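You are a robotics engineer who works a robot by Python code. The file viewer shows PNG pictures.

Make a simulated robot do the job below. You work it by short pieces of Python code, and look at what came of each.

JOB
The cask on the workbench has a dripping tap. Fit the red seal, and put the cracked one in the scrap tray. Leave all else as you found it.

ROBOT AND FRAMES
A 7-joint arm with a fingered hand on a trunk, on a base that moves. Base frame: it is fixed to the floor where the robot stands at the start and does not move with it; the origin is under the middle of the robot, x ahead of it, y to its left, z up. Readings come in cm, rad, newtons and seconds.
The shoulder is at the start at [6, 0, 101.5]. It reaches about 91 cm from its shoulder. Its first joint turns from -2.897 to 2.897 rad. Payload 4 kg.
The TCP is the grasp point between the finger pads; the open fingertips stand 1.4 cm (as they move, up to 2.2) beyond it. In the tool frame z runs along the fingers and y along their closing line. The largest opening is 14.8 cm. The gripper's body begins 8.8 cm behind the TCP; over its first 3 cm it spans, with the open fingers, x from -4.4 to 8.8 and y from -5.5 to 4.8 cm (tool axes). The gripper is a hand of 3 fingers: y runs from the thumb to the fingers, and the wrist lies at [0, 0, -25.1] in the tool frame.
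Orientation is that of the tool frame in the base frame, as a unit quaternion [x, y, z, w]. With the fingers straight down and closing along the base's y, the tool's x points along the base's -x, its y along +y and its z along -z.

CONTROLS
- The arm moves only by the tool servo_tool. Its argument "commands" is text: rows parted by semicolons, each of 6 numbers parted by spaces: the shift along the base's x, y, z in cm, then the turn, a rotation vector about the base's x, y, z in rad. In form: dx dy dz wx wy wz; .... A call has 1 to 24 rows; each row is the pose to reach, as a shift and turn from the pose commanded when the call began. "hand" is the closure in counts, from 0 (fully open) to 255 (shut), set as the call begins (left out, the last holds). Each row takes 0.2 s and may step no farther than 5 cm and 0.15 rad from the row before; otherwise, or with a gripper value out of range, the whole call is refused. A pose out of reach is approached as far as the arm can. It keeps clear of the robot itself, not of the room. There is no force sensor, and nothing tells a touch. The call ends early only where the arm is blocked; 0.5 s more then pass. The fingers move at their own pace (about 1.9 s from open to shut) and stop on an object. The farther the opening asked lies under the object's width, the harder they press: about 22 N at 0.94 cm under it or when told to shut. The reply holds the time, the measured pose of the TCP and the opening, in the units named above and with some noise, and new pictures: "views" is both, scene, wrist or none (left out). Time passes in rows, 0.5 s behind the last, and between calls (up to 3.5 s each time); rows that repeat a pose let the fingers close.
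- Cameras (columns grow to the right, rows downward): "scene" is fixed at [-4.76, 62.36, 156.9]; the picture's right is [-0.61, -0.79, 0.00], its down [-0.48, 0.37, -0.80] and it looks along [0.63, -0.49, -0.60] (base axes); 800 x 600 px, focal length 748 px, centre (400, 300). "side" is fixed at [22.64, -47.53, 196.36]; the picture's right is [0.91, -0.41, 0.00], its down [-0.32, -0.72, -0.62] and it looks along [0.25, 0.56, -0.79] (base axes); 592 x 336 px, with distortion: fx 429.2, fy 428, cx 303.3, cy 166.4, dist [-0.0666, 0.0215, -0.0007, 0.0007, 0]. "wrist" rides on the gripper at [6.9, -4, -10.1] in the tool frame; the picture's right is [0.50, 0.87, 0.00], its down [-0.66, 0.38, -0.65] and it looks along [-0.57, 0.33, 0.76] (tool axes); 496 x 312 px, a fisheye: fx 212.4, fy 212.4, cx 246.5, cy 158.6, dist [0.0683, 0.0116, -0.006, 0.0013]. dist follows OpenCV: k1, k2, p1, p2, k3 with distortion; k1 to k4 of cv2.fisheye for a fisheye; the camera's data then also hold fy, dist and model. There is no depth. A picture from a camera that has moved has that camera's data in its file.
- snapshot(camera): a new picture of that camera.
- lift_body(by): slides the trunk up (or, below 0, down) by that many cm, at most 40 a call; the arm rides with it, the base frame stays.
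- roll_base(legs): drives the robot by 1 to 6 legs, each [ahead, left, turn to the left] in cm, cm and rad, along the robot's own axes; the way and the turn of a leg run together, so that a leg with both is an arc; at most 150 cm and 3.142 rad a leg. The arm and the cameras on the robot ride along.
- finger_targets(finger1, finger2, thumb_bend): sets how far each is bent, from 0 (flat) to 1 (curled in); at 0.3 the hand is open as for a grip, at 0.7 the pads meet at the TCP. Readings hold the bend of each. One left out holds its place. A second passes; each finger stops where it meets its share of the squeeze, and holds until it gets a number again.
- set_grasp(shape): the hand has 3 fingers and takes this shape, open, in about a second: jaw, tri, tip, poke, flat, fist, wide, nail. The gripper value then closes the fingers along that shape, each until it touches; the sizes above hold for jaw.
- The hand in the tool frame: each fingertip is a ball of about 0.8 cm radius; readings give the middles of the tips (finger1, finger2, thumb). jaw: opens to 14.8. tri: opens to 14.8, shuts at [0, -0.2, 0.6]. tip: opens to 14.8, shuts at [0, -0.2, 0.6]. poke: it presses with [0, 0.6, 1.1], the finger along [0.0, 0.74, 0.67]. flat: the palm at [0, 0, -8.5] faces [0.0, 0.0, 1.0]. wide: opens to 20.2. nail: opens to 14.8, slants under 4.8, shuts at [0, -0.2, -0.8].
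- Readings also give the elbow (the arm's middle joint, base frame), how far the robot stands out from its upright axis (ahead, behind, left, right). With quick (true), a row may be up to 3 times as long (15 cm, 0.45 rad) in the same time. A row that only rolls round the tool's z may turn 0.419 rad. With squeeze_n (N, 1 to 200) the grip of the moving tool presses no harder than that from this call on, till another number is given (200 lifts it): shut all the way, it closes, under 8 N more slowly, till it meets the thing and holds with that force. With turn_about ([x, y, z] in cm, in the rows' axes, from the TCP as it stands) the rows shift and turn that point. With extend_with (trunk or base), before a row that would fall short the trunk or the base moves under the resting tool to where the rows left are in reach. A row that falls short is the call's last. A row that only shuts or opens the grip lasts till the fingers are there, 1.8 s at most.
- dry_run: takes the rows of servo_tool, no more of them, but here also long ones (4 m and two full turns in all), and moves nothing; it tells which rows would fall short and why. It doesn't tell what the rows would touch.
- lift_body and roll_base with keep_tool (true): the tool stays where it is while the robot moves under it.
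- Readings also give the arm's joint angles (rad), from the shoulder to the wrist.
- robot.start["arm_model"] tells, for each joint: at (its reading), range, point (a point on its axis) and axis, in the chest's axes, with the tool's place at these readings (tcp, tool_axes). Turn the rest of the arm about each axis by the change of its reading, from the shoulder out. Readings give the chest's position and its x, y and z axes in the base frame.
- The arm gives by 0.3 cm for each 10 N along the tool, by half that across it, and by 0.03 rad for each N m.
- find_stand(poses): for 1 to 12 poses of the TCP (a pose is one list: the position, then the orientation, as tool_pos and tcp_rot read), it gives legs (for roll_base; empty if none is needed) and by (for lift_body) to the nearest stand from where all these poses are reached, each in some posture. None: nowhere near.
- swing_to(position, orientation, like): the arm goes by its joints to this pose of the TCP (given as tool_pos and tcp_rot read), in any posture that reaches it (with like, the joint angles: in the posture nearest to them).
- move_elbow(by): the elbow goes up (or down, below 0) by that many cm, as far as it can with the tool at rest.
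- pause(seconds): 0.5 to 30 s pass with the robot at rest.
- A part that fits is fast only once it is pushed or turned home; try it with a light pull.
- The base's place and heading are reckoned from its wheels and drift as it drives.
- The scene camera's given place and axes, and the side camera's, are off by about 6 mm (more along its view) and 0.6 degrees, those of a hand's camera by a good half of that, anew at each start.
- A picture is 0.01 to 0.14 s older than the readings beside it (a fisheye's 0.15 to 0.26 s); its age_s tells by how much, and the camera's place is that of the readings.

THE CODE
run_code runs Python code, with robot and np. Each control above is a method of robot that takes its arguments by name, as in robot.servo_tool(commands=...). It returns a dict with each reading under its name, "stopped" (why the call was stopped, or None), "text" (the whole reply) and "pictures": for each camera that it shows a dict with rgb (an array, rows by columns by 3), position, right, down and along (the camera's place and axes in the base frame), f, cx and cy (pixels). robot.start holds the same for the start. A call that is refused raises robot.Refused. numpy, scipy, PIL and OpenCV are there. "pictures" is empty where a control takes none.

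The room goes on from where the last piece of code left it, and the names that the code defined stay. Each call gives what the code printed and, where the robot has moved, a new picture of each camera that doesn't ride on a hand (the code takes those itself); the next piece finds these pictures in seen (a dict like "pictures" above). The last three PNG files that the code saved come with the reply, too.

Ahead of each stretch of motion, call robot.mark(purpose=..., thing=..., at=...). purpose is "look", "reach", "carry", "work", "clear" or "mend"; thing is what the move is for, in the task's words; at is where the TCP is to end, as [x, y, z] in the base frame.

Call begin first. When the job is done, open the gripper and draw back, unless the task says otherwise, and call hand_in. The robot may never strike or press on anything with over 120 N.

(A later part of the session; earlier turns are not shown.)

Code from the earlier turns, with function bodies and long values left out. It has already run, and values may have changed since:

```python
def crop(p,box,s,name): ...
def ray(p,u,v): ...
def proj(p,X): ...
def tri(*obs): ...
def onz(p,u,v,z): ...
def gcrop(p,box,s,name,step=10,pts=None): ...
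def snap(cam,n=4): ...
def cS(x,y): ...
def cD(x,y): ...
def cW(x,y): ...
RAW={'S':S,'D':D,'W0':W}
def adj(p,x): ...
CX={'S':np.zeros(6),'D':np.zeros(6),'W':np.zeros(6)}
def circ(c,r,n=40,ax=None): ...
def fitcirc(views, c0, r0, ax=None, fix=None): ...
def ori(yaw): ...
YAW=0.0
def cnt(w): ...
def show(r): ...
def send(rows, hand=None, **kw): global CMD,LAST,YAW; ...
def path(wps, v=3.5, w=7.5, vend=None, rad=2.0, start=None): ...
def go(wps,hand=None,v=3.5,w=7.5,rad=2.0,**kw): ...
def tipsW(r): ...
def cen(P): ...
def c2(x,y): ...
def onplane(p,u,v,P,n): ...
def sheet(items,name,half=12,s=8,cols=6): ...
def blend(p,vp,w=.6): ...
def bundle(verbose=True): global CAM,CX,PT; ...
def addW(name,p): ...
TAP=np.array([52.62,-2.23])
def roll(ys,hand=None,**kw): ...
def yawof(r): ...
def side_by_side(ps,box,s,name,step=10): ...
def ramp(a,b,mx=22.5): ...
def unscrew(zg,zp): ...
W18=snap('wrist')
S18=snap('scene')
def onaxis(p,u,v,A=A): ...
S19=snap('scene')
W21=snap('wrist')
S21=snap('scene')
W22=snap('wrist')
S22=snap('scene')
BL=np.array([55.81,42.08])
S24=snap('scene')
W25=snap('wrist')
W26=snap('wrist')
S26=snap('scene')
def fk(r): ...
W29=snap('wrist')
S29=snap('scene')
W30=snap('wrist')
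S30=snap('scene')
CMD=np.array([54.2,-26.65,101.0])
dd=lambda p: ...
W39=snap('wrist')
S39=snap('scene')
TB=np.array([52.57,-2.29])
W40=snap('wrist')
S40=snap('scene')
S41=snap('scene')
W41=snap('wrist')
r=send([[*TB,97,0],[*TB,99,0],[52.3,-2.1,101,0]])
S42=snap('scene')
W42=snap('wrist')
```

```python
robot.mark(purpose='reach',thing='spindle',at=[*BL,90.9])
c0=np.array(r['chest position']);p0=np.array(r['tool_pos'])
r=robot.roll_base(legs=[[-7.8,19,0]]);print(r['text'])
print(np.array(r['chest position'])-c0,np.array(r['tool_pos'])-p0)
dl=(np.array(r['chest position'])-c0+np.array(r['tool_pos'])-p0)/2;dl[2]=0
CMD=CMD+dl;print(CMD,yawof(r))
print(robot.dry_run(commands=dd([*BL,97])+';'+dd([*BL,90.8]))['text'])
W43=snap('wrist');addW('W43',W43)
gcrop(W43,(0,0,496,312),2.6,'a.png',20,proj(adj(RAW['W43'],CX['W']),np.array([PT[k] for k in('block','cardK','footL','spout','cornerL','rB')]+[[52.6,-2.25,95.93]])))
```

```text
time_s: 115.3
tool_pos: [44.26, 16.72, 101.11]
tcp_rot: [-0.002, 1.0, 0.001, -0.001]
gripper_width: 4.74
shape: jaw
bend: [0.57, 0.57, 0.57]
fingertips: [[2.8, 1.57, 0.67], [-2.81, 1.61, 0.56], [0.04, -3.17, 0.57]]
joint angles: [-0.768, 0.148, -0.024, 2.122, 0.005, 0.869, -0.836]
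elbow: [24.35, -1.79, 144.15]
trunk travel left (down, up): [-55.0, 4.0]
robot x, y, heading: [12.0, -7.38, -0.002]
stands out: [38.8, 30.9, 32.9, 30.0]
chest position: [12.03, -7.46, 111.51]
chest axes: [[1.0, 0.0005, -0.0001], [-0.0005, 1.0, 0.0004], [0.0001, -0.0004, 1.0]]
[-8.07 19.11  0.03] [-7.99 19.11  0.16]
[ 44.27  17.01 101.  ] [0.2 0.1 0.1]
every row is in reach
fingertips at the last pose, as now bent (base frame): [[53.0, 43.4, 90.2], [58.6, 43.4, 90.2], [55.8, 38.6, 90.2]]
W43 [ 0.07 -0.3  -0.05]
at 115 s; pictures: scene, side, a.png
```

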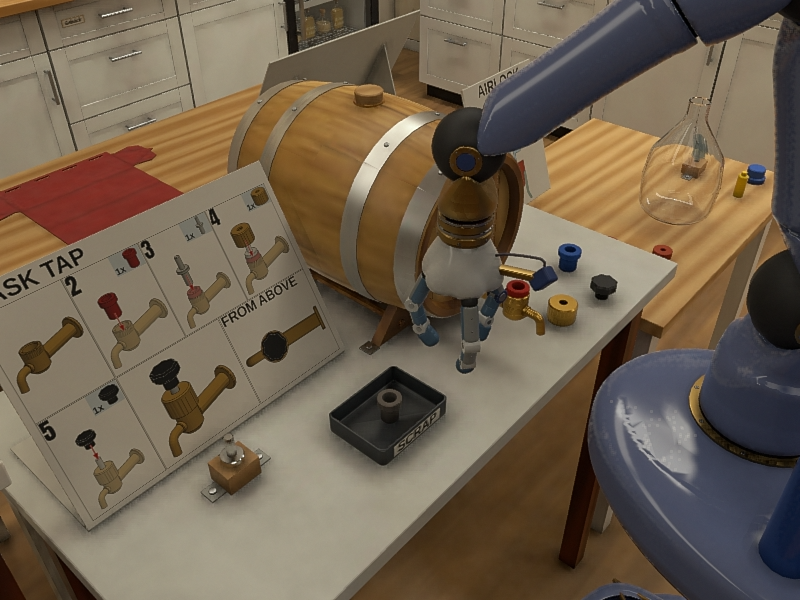

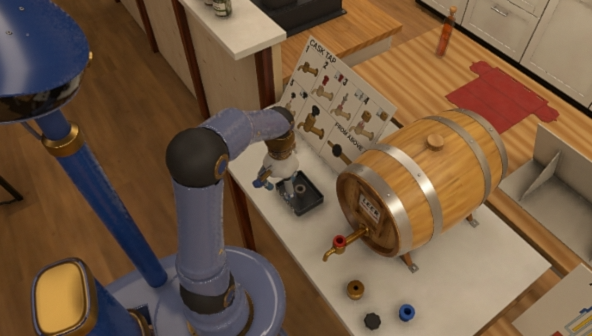

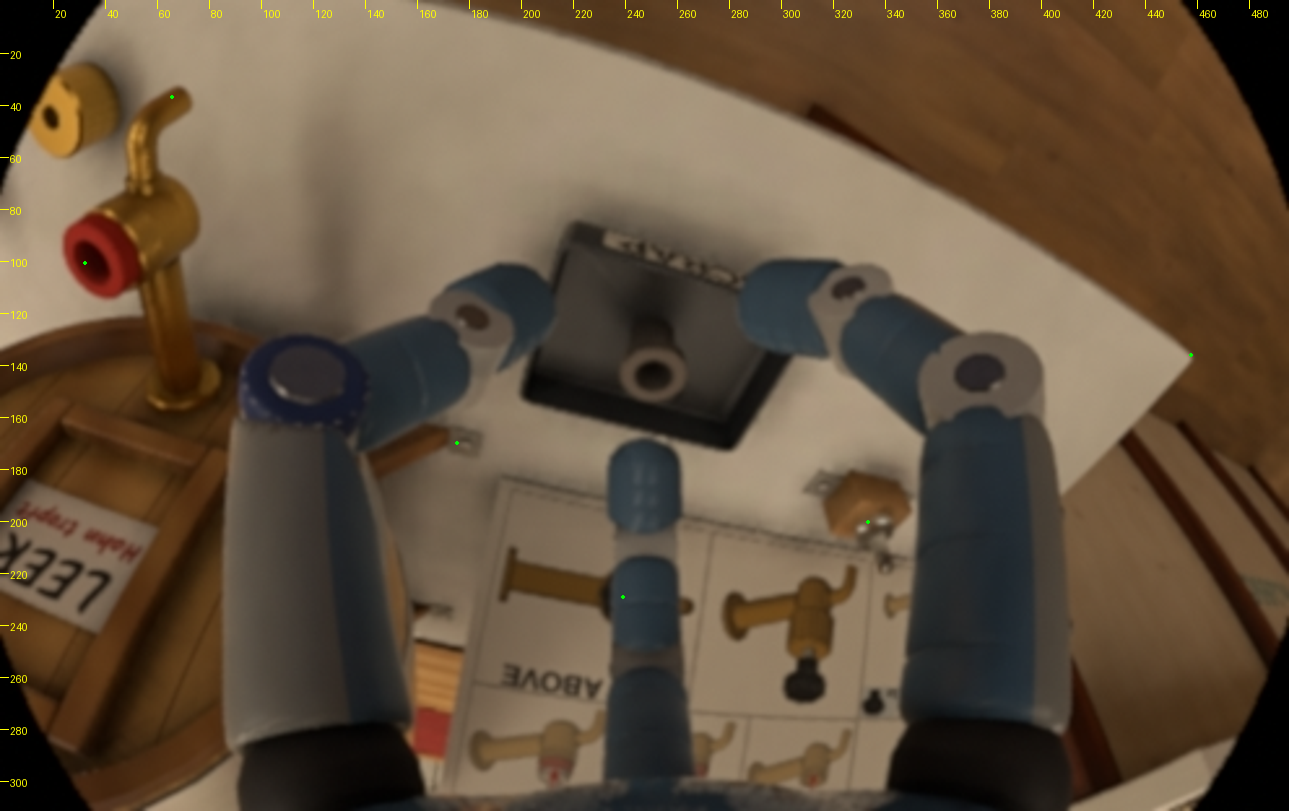

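```python
CMD=np.array([44.27,16.8,101.05])
r=go([[54,38.5,98],[*BL,96.5],[*BL,94.5]],hand=cnt(3.5),v=4.2,rad=4);print(fk(r))
W44=snap('wrist');S44=snap('scene')
side_by_side([W44,W26],(200,60,295,170),7,'a.png')
side_by_side([S44,S26],(195,400,275,505),8,'b.png')
```

```text
{'stopped': None, 'time_s': 117.5, 'tool_pos': [55.66, 42.2, 94.5], 'tcp_rot': [-0.002, 1.0, -0.001, -0.001], 'gripper_width': 3.39, 'fingertips': [[2.22, 1.3, 0.62], [-2.13, 1.18, 0.56], [-0.05, -2.44, 0.59]], 'joint angles': [-0.902, 1.007, 0.04, 0.885, -0.035, 1.251, -0.639]}
[55.75201187 42.05546014 94.6255283 ]
at 118 s; pictures: scene, side, a.png, b.png
```

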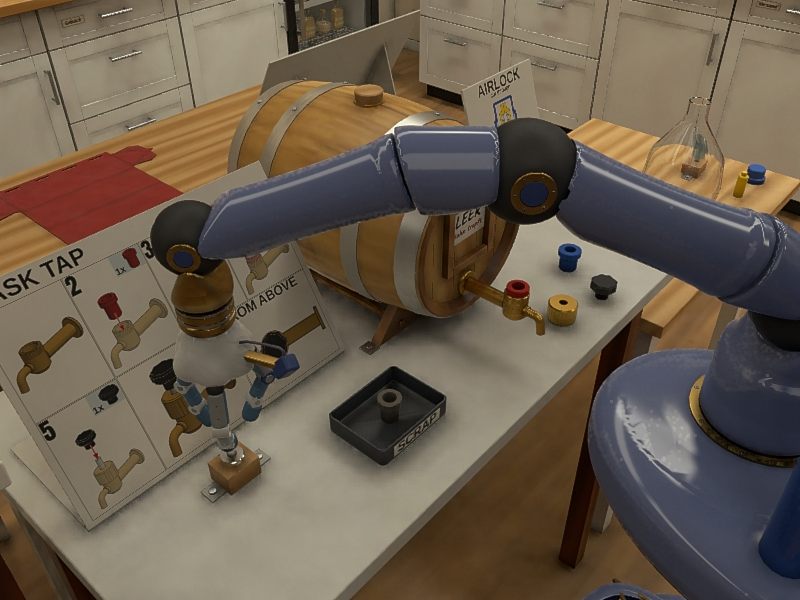

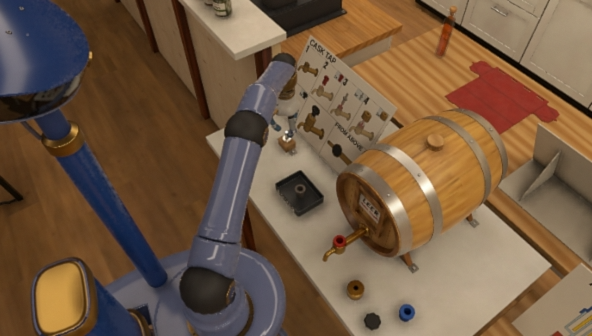

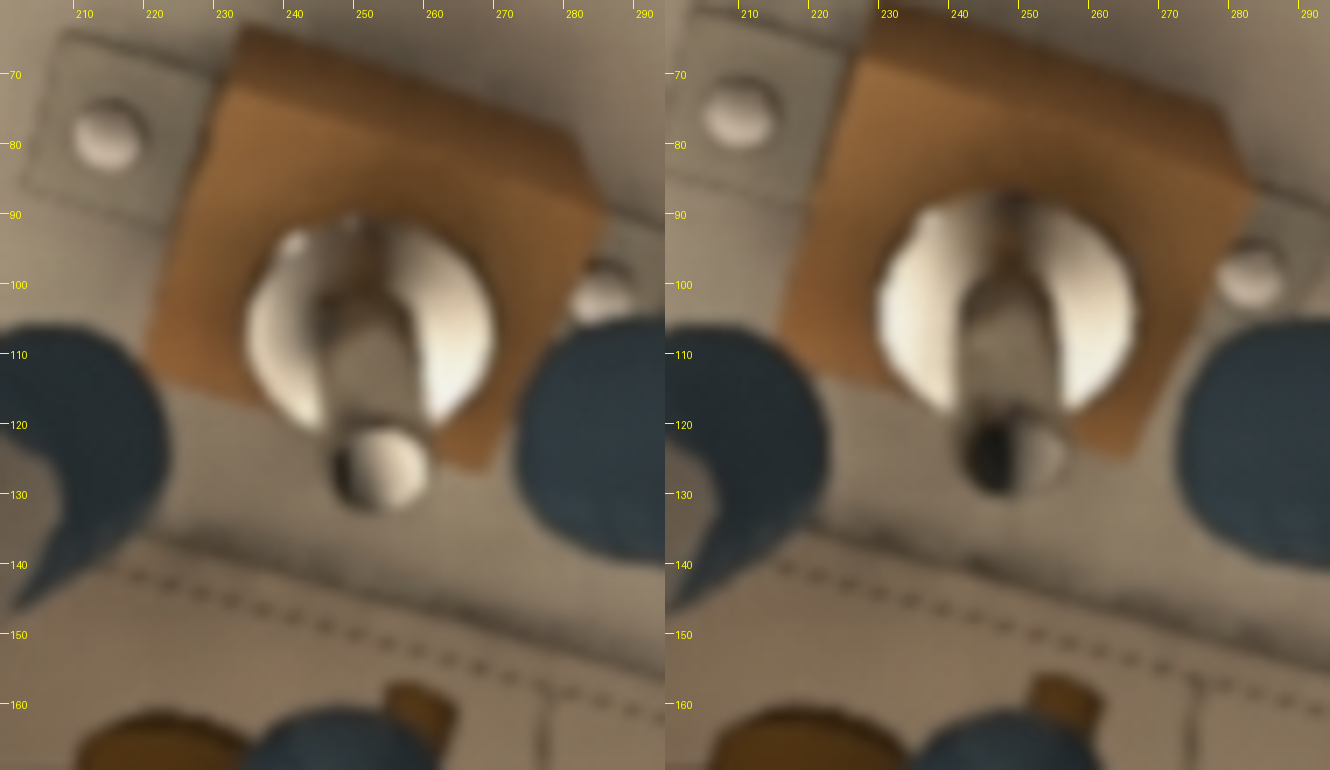

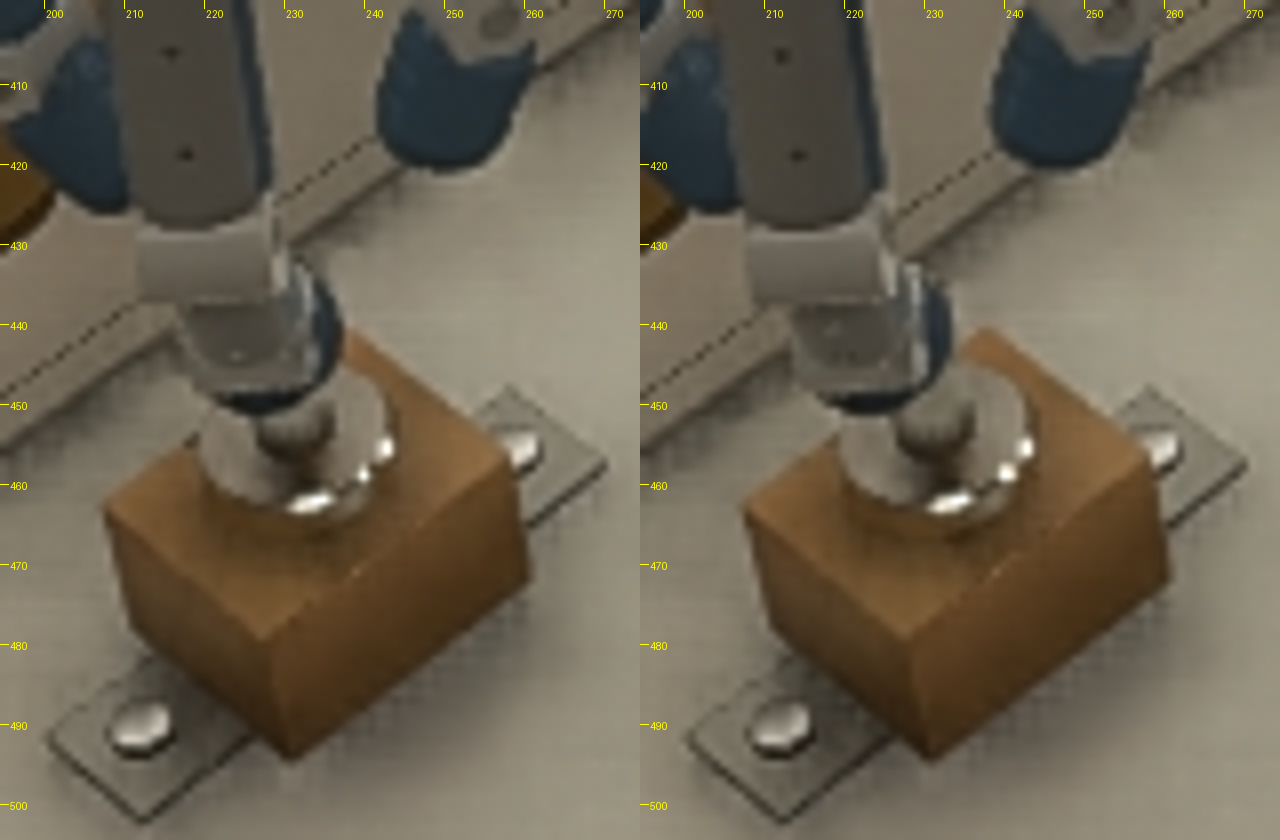

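```python
BL2=np.array([55.90,42.56])
r=send([[*BL2,93.5,0],[*BL2,91.9,0],[*BL2,90.75,0]]);show(r)
W45=snap('wrist');S45=snap('scene')
side_by_side([W45,W25],(200,80,295,190),7,'a.png')
side_by_side([S45,S24],(195,400,275,505),8,'b.png')
```

```text
{'stopped': None, 'time_s': 118.5, 'tool_pos': [55.99, 42.46, 90.54], 'tcp_rot': [-0.003, 1.0, 0.0, 0.0], 'gripper_width': 3.39, 'fingertips': [[2.22, 1.3, 0.62], [-2.13, 1.18, 0.56], [-0.05, -2.44, 0.59]], 'joint angles': [-0.904, 1.073, 0.042, 0.876, -0.038, 1.192, -0.637]}
at 119 s; pictures: scene, side, a.png, b.png
```

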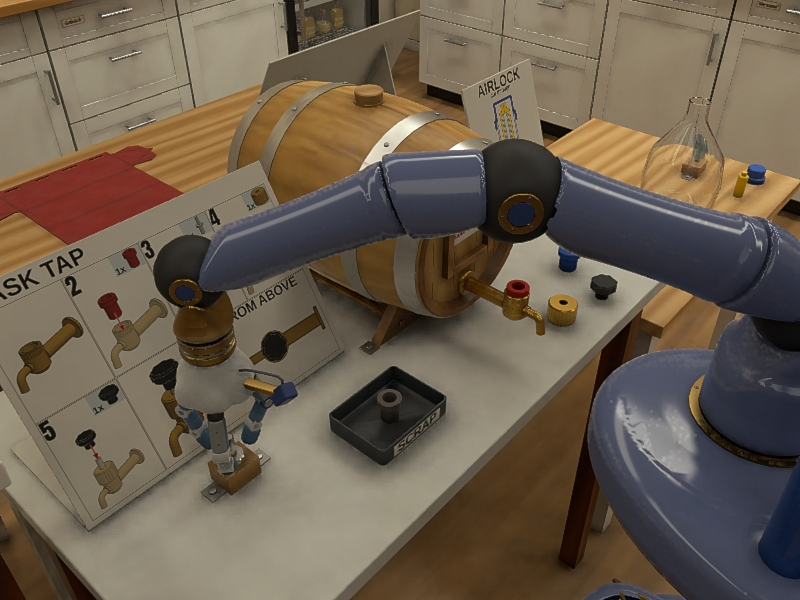

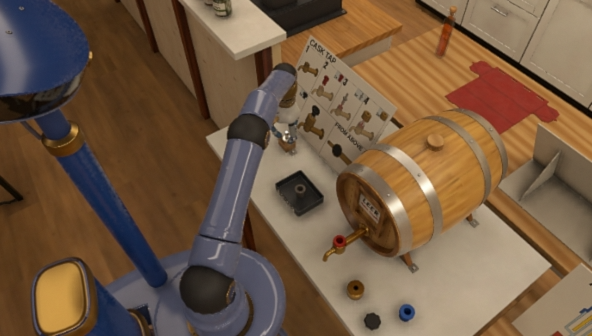

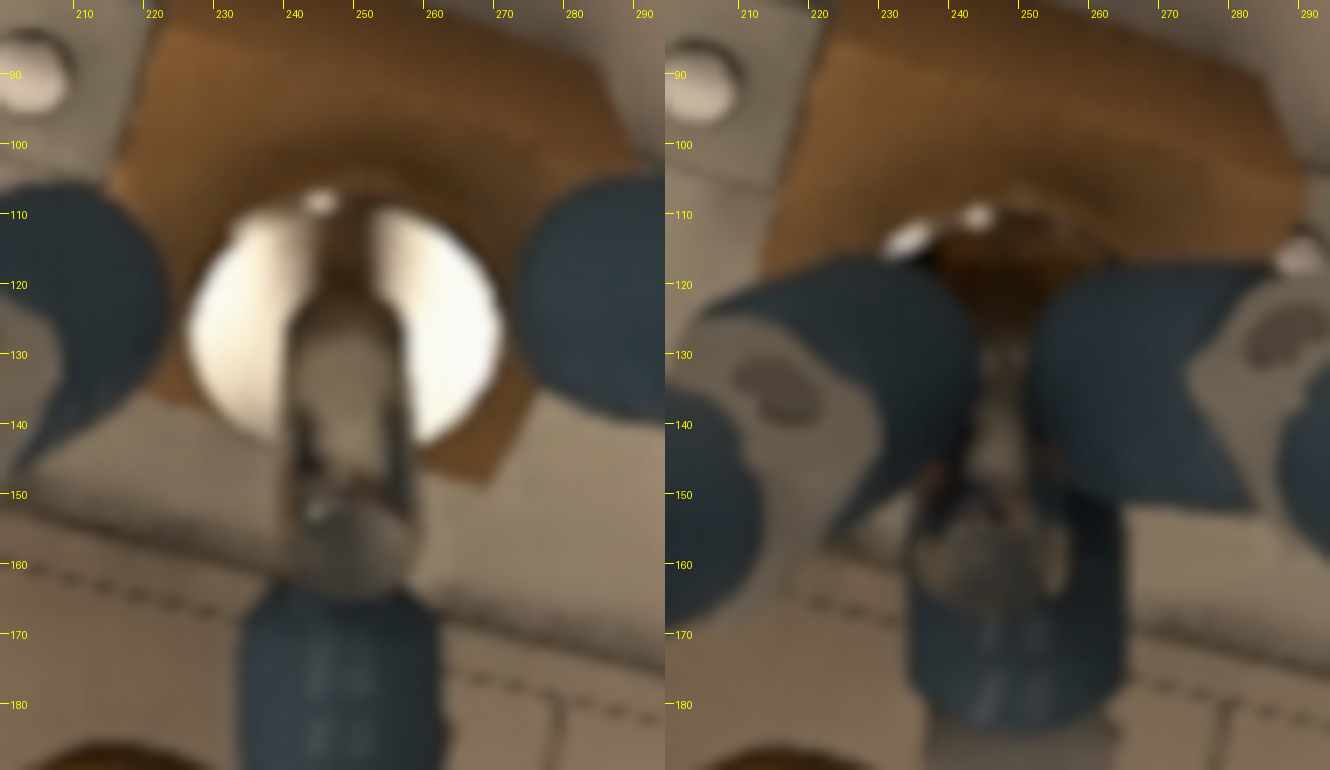

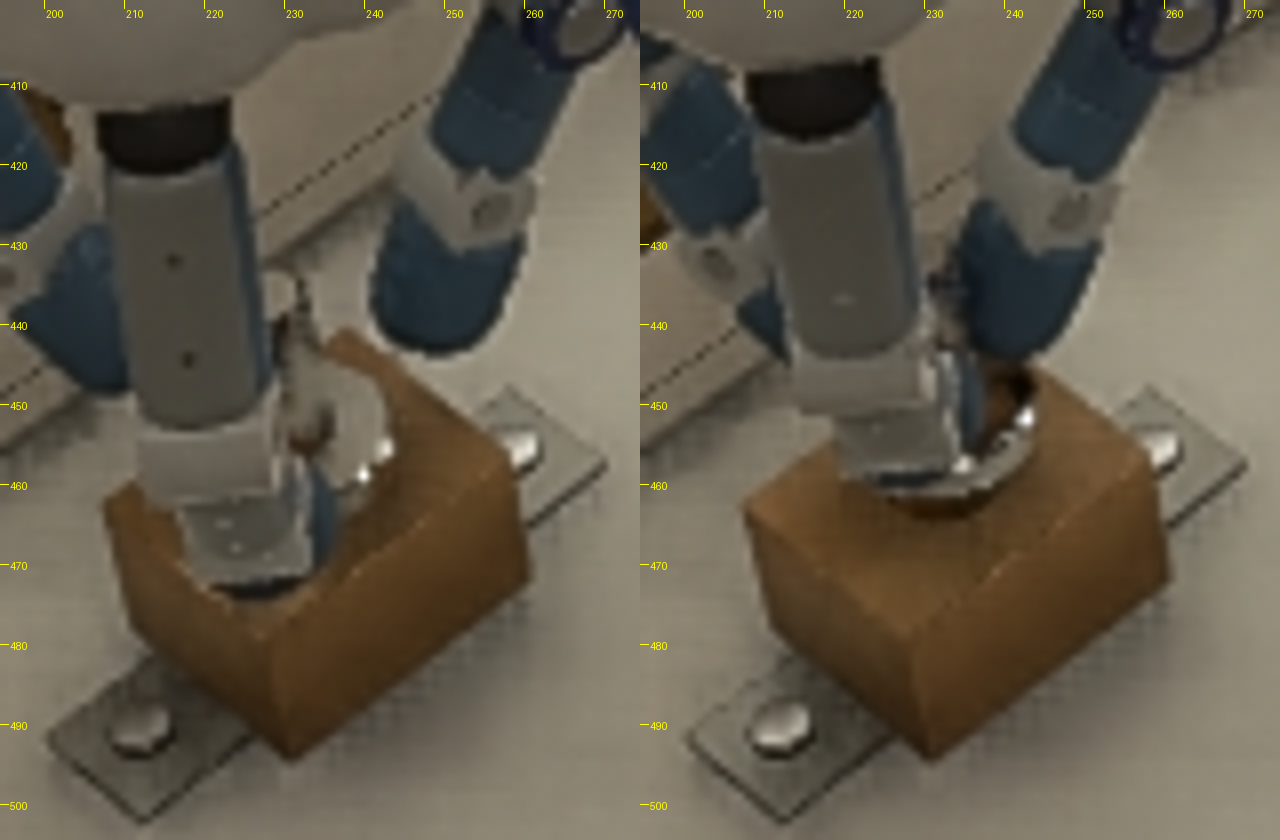

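```python
BL2=np.array([55.77,42.58])
r=send([[*BL2,90.75,0]]*4,hand=255);show(r)
robot.mark(purpose='carry',thing='spindle',at=[*TAP,98.8])
r=send([[*BL2,z,0] for z in (91.2,92.0,93.2,94.6)]);show(r)
W46=snap('wrist')
TA=np.array([52.6,-2.0])
r=go([[55.3,41.5,98.5],[50.5,28,102],[49.5,12,104.8],[*TA,104.8],[*TA,103.2]],v=4.2,rad=5);print(fk(r))
W47=snap('wrist');S47=snap('scene');addW('W47',W47)
side_by_side([W47,W22],(200,55,295,180),7,'a.png')
side_by_side([S47,S22],(490,225,550,315),10,'b.png')
```

```text
{'stopped': None, 'time_s': 119.8, 'tool_pos': [55.92, 42.53, 90.88], 'tcp_rot': [-0.002, 1.0, 0.0, 0.0], 'gripper_width': 0.38, 'fingertips': [[1.18, 0.57, 0.69], [-0.98, 0.55, 0.7], [-0.02, -1.17, 0.69]], 'joint angles': [-0.906, 1.068, 0.042, 0.885, -0.038, 1.189, -0.635]}
{'stopped': None, 'time_s': 121.1, 'tool_pos': [55.8, 42.55, 94.61], 'tcp_rot': [-0.003, 1.0, 0.0, 0.0], 'gripper_width': 0.72, 'fingertips': [[1.14, 0.58, 0.54], [-0.99, 0.48, 0.57], [0.02, -0.99, 0.46]], 'joint angles': [-0.906, 1.026, 0.045, 0.848, -0.04, 1.267, -0.634]}
{'stopped': None, 'time_s': 124.2, 'tool_pos': [52.68, -2.12, 103.11], 'tcp_rot': [-0.003, 1.0, 0.0, 0.0], 'gripper_width': 0.72, 'fingertips': [[1.03, 0.63, 0.55], [-0.99, 0.48, 0.57], [-0.02, -0.9, 0.5]], 'joint angles': [-0.339, 0.101, -0.199, 2.114, 0.028, 0.93, -1.449]}
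[ 52.64491848  -2.11569621 103.17698074]
W47 [ 0.25 -0.06 -0.2 ]
at 124 s; pictures: scene, side, a.png, b.png
```

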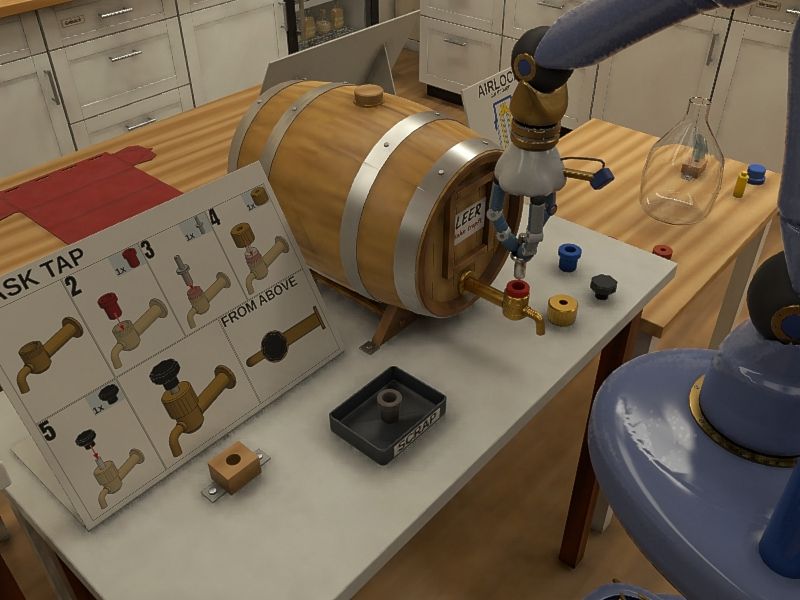

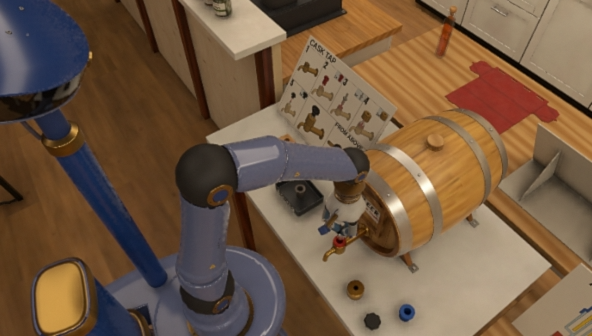

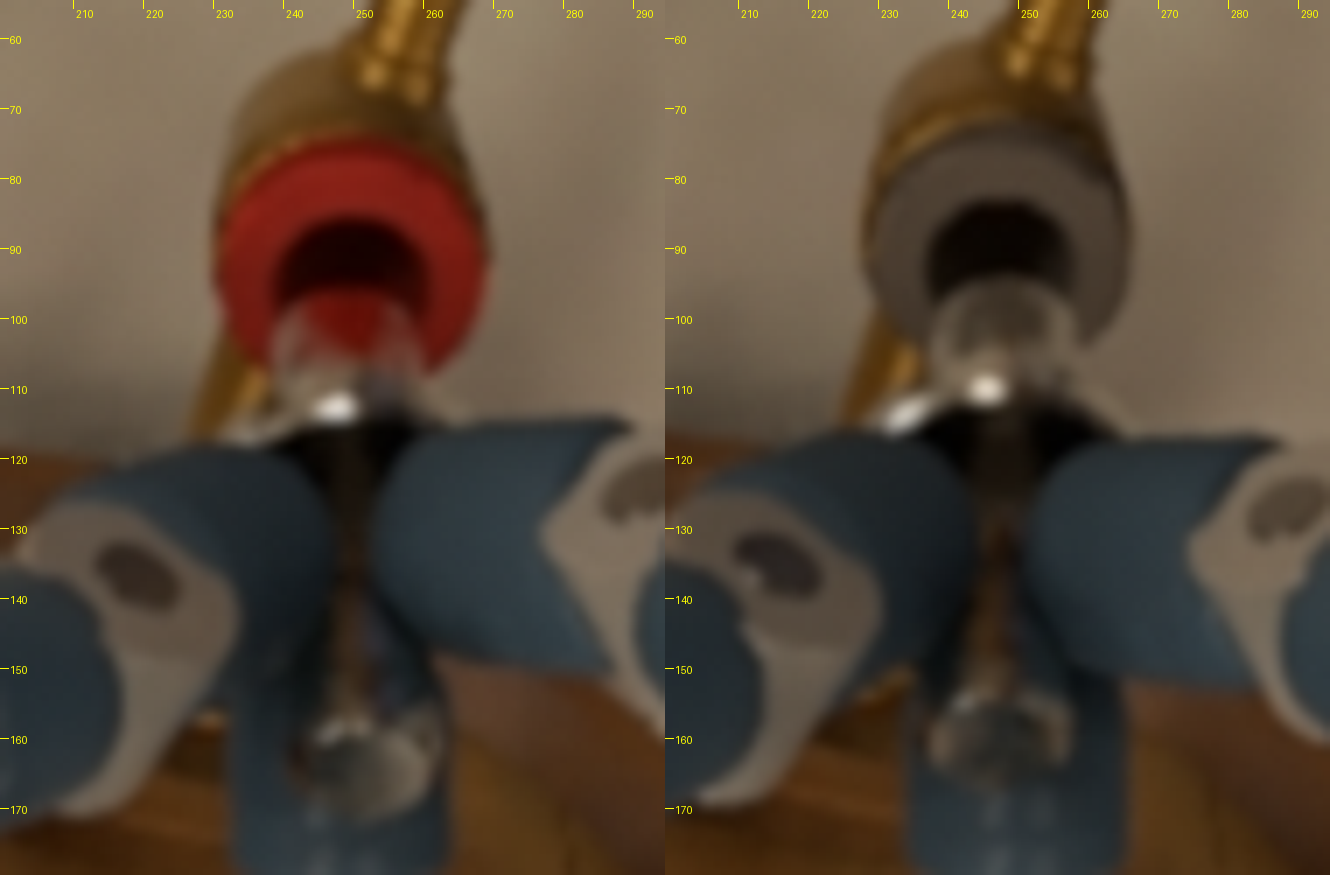

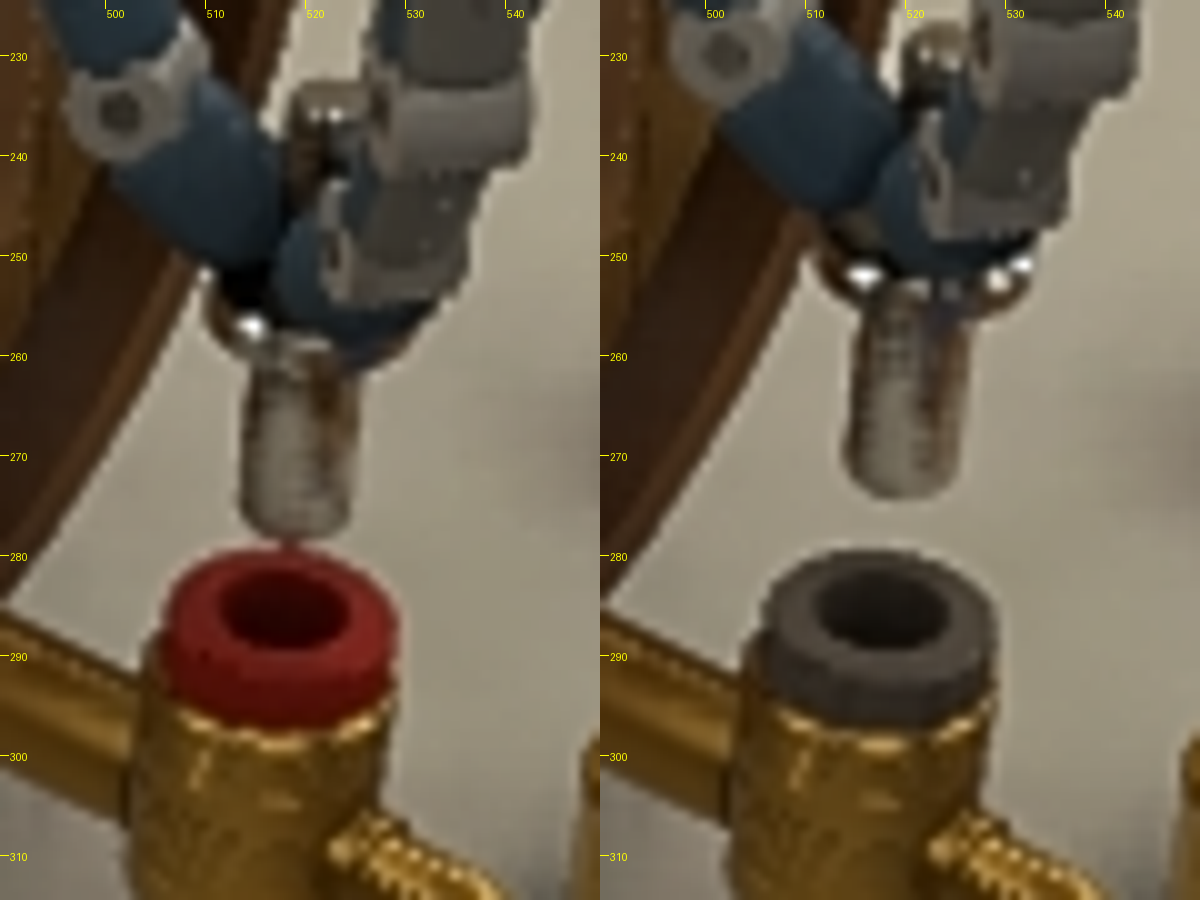

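```python
TA=np.array([52.58,-1.98])
r=send([[*TA,z,0] for z in (102.4,101.7,101.2,100.6,99.9,99.2,98.7,98.4)]);show(r);print(fk(r))
W48=snap('wrist');S48=snap('scene')
side_by_side([W48,W21],(200,70,295,190),7,'a.png')
side_by_side([S48,S21],(490,250,550,320),10,'b.png')
```

```text
{'stopped': None, 'time_s': 126.0, 'tool_pos': [52.61, -2.08, 98.43], 'tcp_rot': [-0.002, 1.0, 0.0, 0.0], 'gripper_width': 0.72, 'fingertips': [[1.03, 0.63, 0.55], [-0.99, 0.48, 0.57], [-0.02, -0.9, 0.5]], 'joint angles': [-0.328, 0.183, -0.188, 2.182, 0.051, 0.78, -1.466]}
[52.57966501 -1.99619016 98.5178131 ]
at 126 s; pictures: scene, side, a.png, b.png
```

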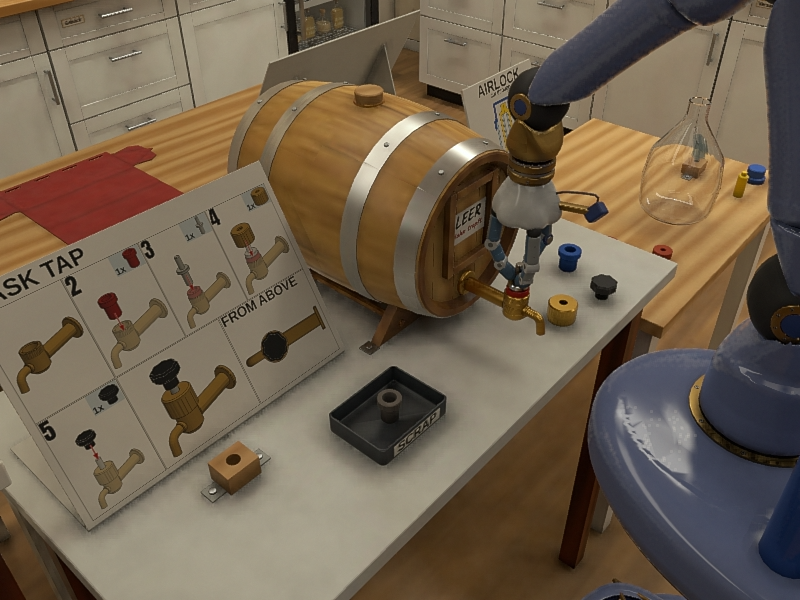

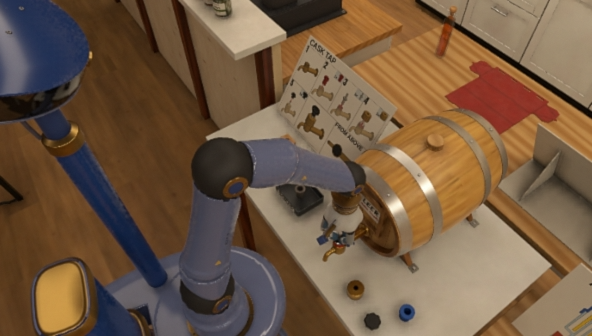

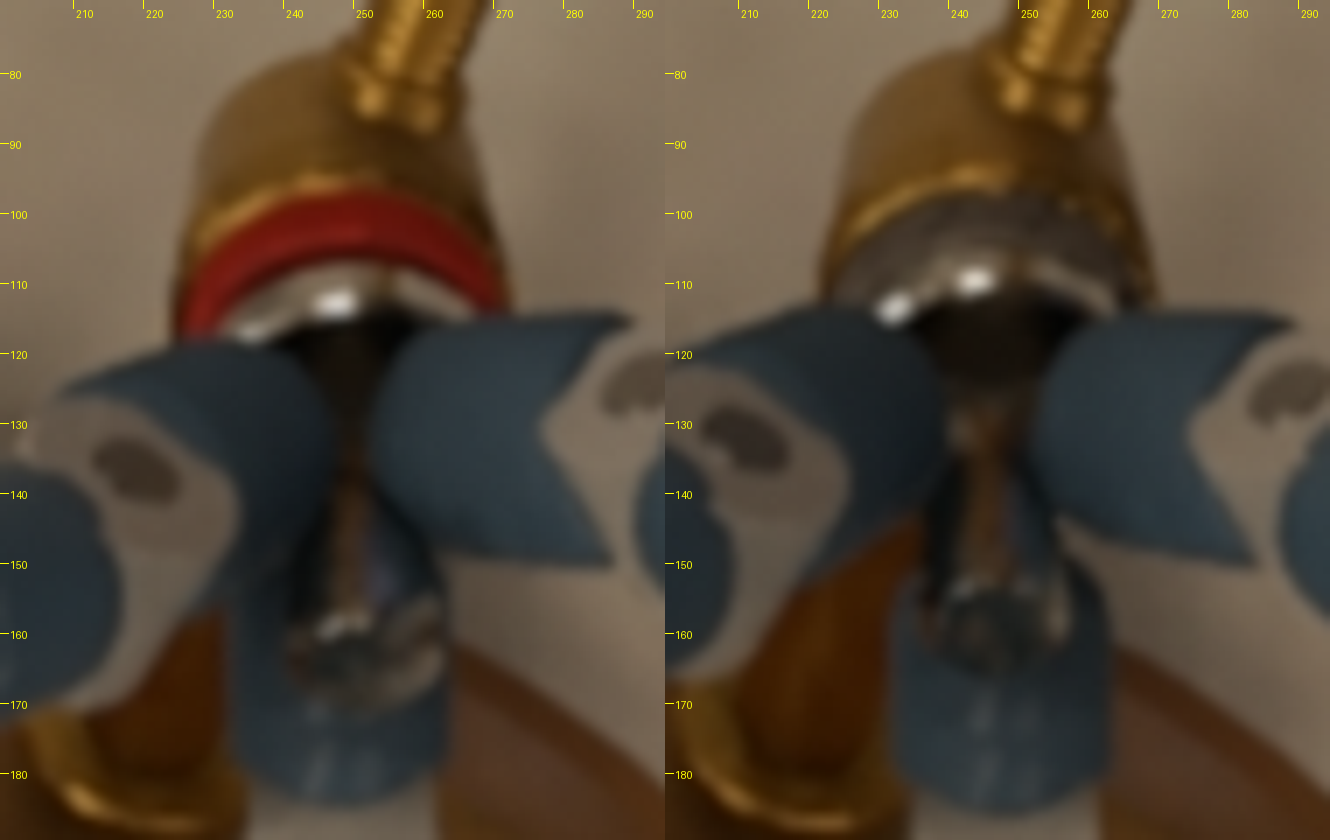

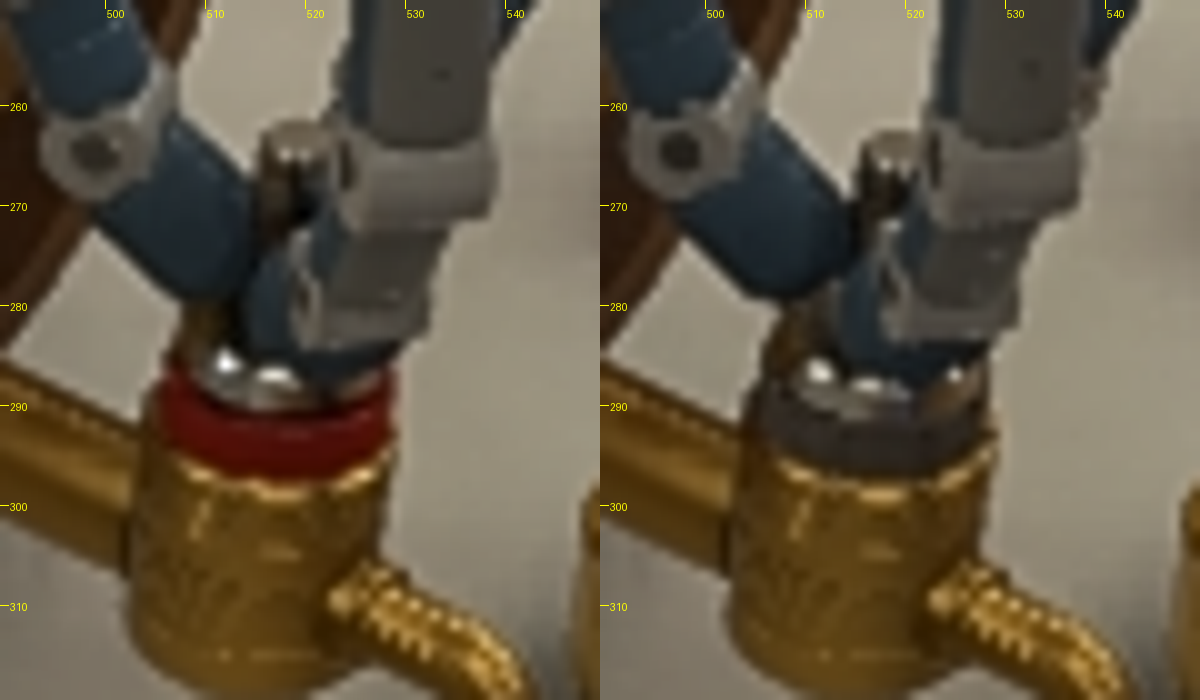

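```python
robot.mark(purpose='work',thing='spindle',at=[*TA,97.9])
r=send([[*TA,98.1,0],[*TA,97.85,0]]);show(r)
S49=snap('scene')
robot.mark(purpose='clear',thing='spindle',at=[*TA,102.5])
r=send([[*TA,98.15,0]],hand=cnt(3.2))
r=send([[*TA,99.5,0],[52.55,-2.1,101.8,0]]);show(r)
S50=snap('scene');W50=snap('wrist');addW('W50',W50)
CP2=np.array([52.47,-12.7])
robot.mark(purpose='reach',thing='brass cap',at=[*CP2,87.3])
r=go([[52.5,-5,103],[52.45,-12,101],[*CP2,95],[*CP2,90.6]],hand=cnt(6.4),v=3.5,rad=3)
W51=snap('wrist');S51=snap('scene');addW('W51',W51)
side_by_side([S49,S50,S51,S19],(497,255,537,320),9,'a.png')
pts=np.vstack([circ([*CP2,88.0],2.15,24),circ([*CP2,88.0],.7,12)])
gcrop(W51,(190,60,305,180),8,'b.png',10,proj(adj(RAW['W51'],CX['W']),pts))
```

```text
{'stopped': None, 'time_s': 126.7, 'tool_pos': [52.6, -2.04, 98.11], 'tcp_rot': [-0.002, 1.0, 0.0, 0.001], 'gripper_width': 0.73, 'fingertips': [[1.03, 0.63, 0.55], [-0.91, 0.49, 0.45], [-0.02, -0.9, 0.5]], 'joint angles': [-0.326, 0.19, -0.187, 2.185, 0.052, 0.77, -1.47]}
{'stopped': None, 'time_s': 128.6, 'tool_pos': [52.34, -2.18, 101.84], 'tcp_rot': [-0.003, 1.0, 0.0, 0.001], 'gripper_width': 3.21, 'fingertips': [[2.08, 1.22, 0.64], [-2.17, 1.28, 0.53], [0.01, -2.32, 0.6]], 'joint angles': [-0.328, 0.115, -0.187, 2.143, 0.03, 0.885, -1.452]}
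W50 [-0.05 -0.17 -0.04]
{'stopped': None, 'time_s': 130.4, 'tool_pos': [52.49, -12.68, 90.72], 'tcp_rot': [-0.003, 1.0, 0.0, -0.001], 'gripper_width': 6.25, 'fingertips': [[3.48, 2.01, 0.62], [-3.53, 1.97, 0.6], [0.01, -3.99, 0.65]], 'joint angles': [-0.12, 0.375, -0.307, 2.246, 0.216, 0.548, -1.925]}
W51 [ 0.2  -0.01 -0.05]
at 130 s; pictures: scene, side, a.png, b.png
```

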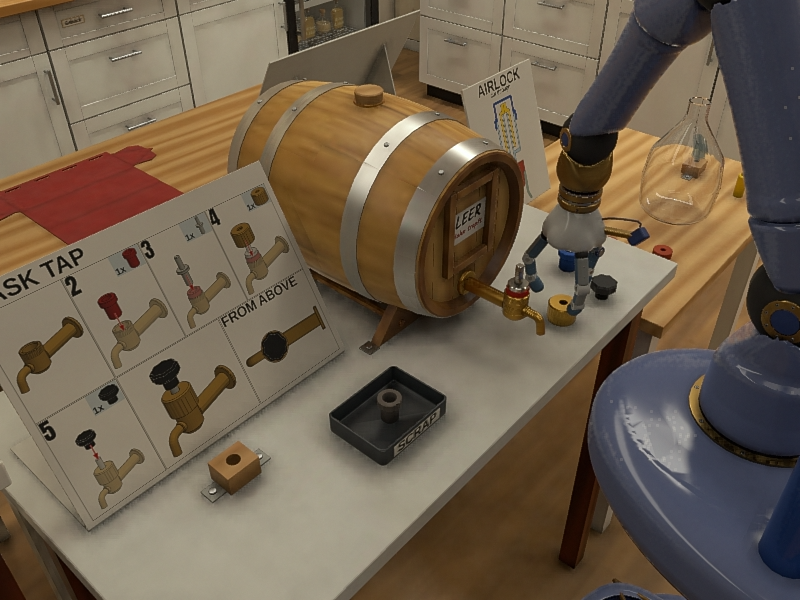

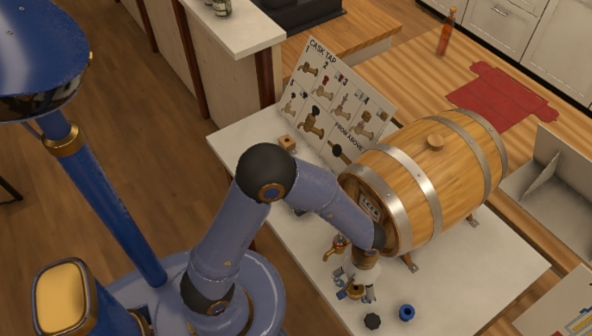

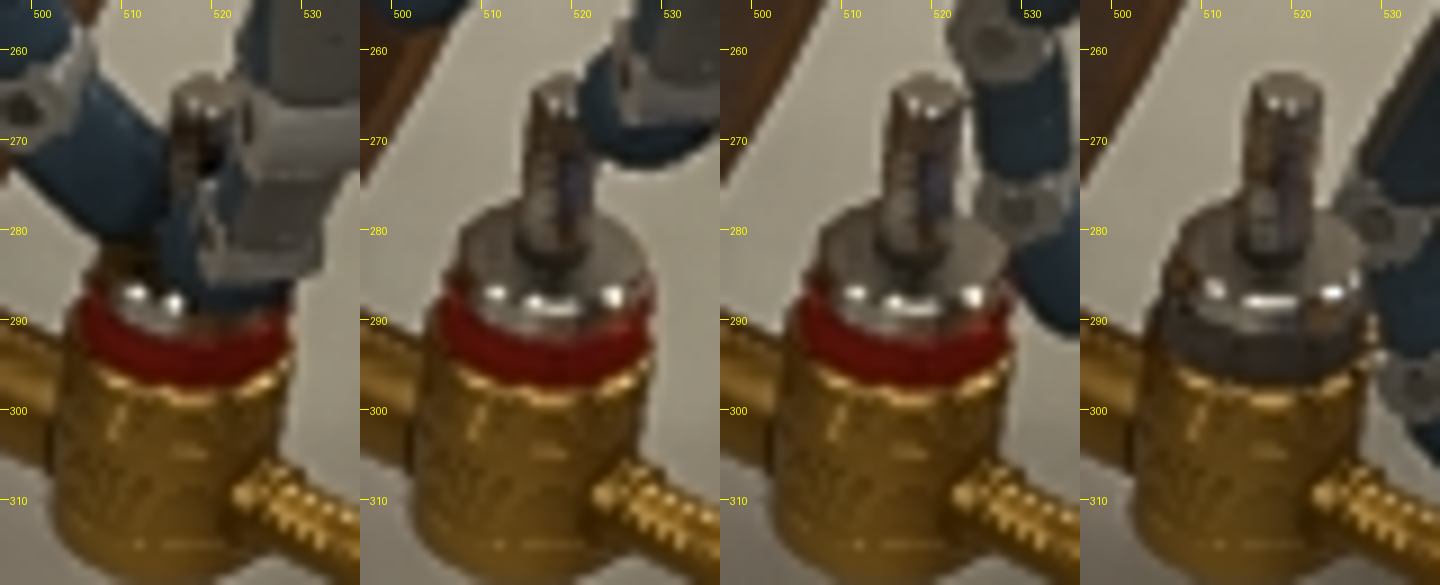

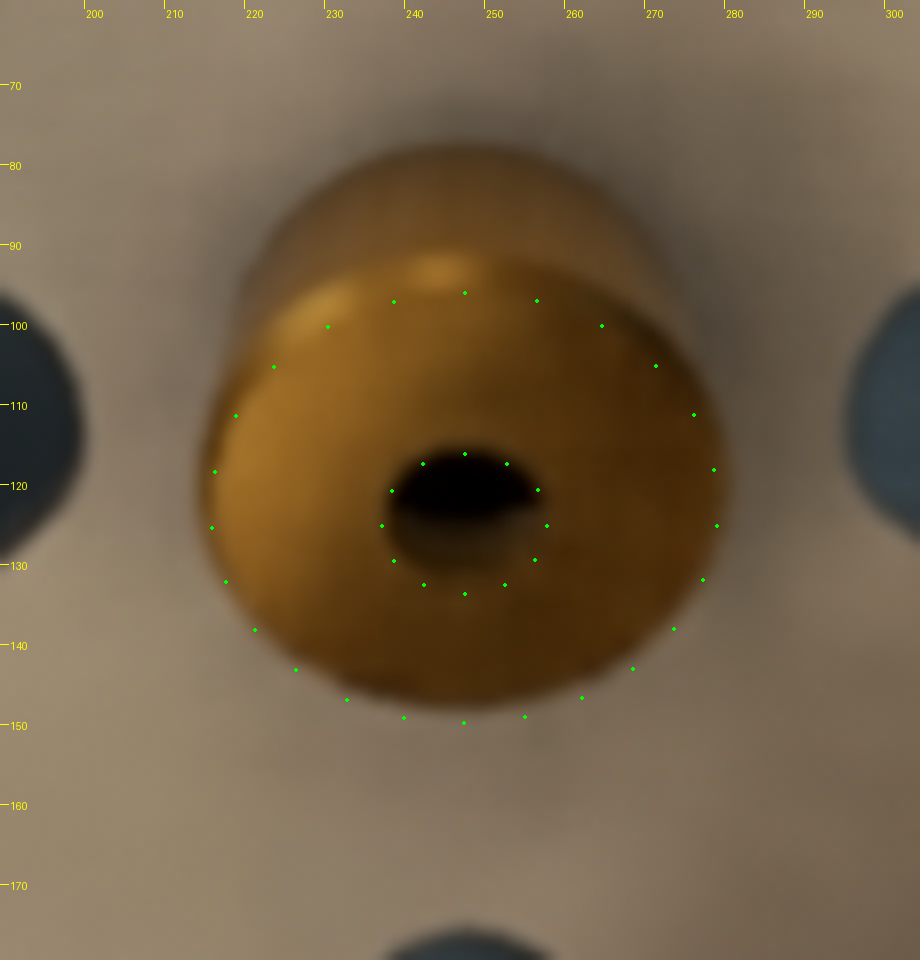

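```python
CP2=np.array([52.42,-12.73])
r=send([[*CP2,89.6,0],[*CP2,88.2,0],[*CP2,87.25,0]]);show(r)
r=send([np.r_[CMD,YAW]],hand=255);show(r);print(cen(r['fingertips']))
TA=np.array([52.52,-1.9])
robot.mark(purpose='carry',thing='brass cap',at=[*TA,96.7])
r=go([[*CP2,92,8],[52.3,-11,103.3,45],[*TA,104,78],[*TA,102.6,80]],v=3.5,w=8.2,rad=3);print(fk(r))
W52=snap('wrist');S52=snap('scene');addW('W52',W52)
side_by_side([W52,W18],(200,55,295,190),7,'a.png')
side_by_side([S52,S18],(490,220,550,315),10,'b.png')
```

```text
{'stopped': None, 'time_s': 131.3, 'tool_pos': [52.54, -12.85, 87.38], 'tcp_rot': [-0.002, 1.0, 0.0, -0.001], 'gripper_width': 6.25, 'fingertips': [[3.48, 2.01, 0.62], [-3.53, 1.97, 0.6], [0.01, -3.99, 0.65]], 'joint angles': [-0.072, 0.461, -0.255, 2.258, 0.265, 0.45, -1.97]}
{'stopped': None, 'time_s': 132.8, 'tool_pos': [52.52, -12.86, 87.34], 'tcp_rot': [-0.002, 1.0, 0.0, 0.0], 'gripper_width': 4.01, 'fingertips': [[2.4, 1.29, 0.61], [-2.38, 1.4, 0.54], [0.0, -2.79, 0.46]], 'joint angles': [-0.072, 0.461, -0.255, 2.26, 0.265, 0.447, -1.972]}
(array([-0.02, -0.03]), 2.76)
{'stopped': None, 'time_s': 135.7, 'tool_pos': [52.69, -1.82, 102.6], 'tcp_rot': [-0.644, 0.765, 0.0, 0.0], 'gripper_width': 4.01, 'fingertips': [[2.25, 1.4, 0.61], [-2.38, 1.4, 0.54], [0.0, -2.79, 0.46]], 'joint angles': [-0.183, 0.106, -0.023, 2.122, 0.0, 0.913, -2.81]}
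[ 52.63269974  -1.86424176 102.68256835]
W52 [0.22 0.11 0.09]
at 136 s; pictures: scene, side, a.png, b.png
```

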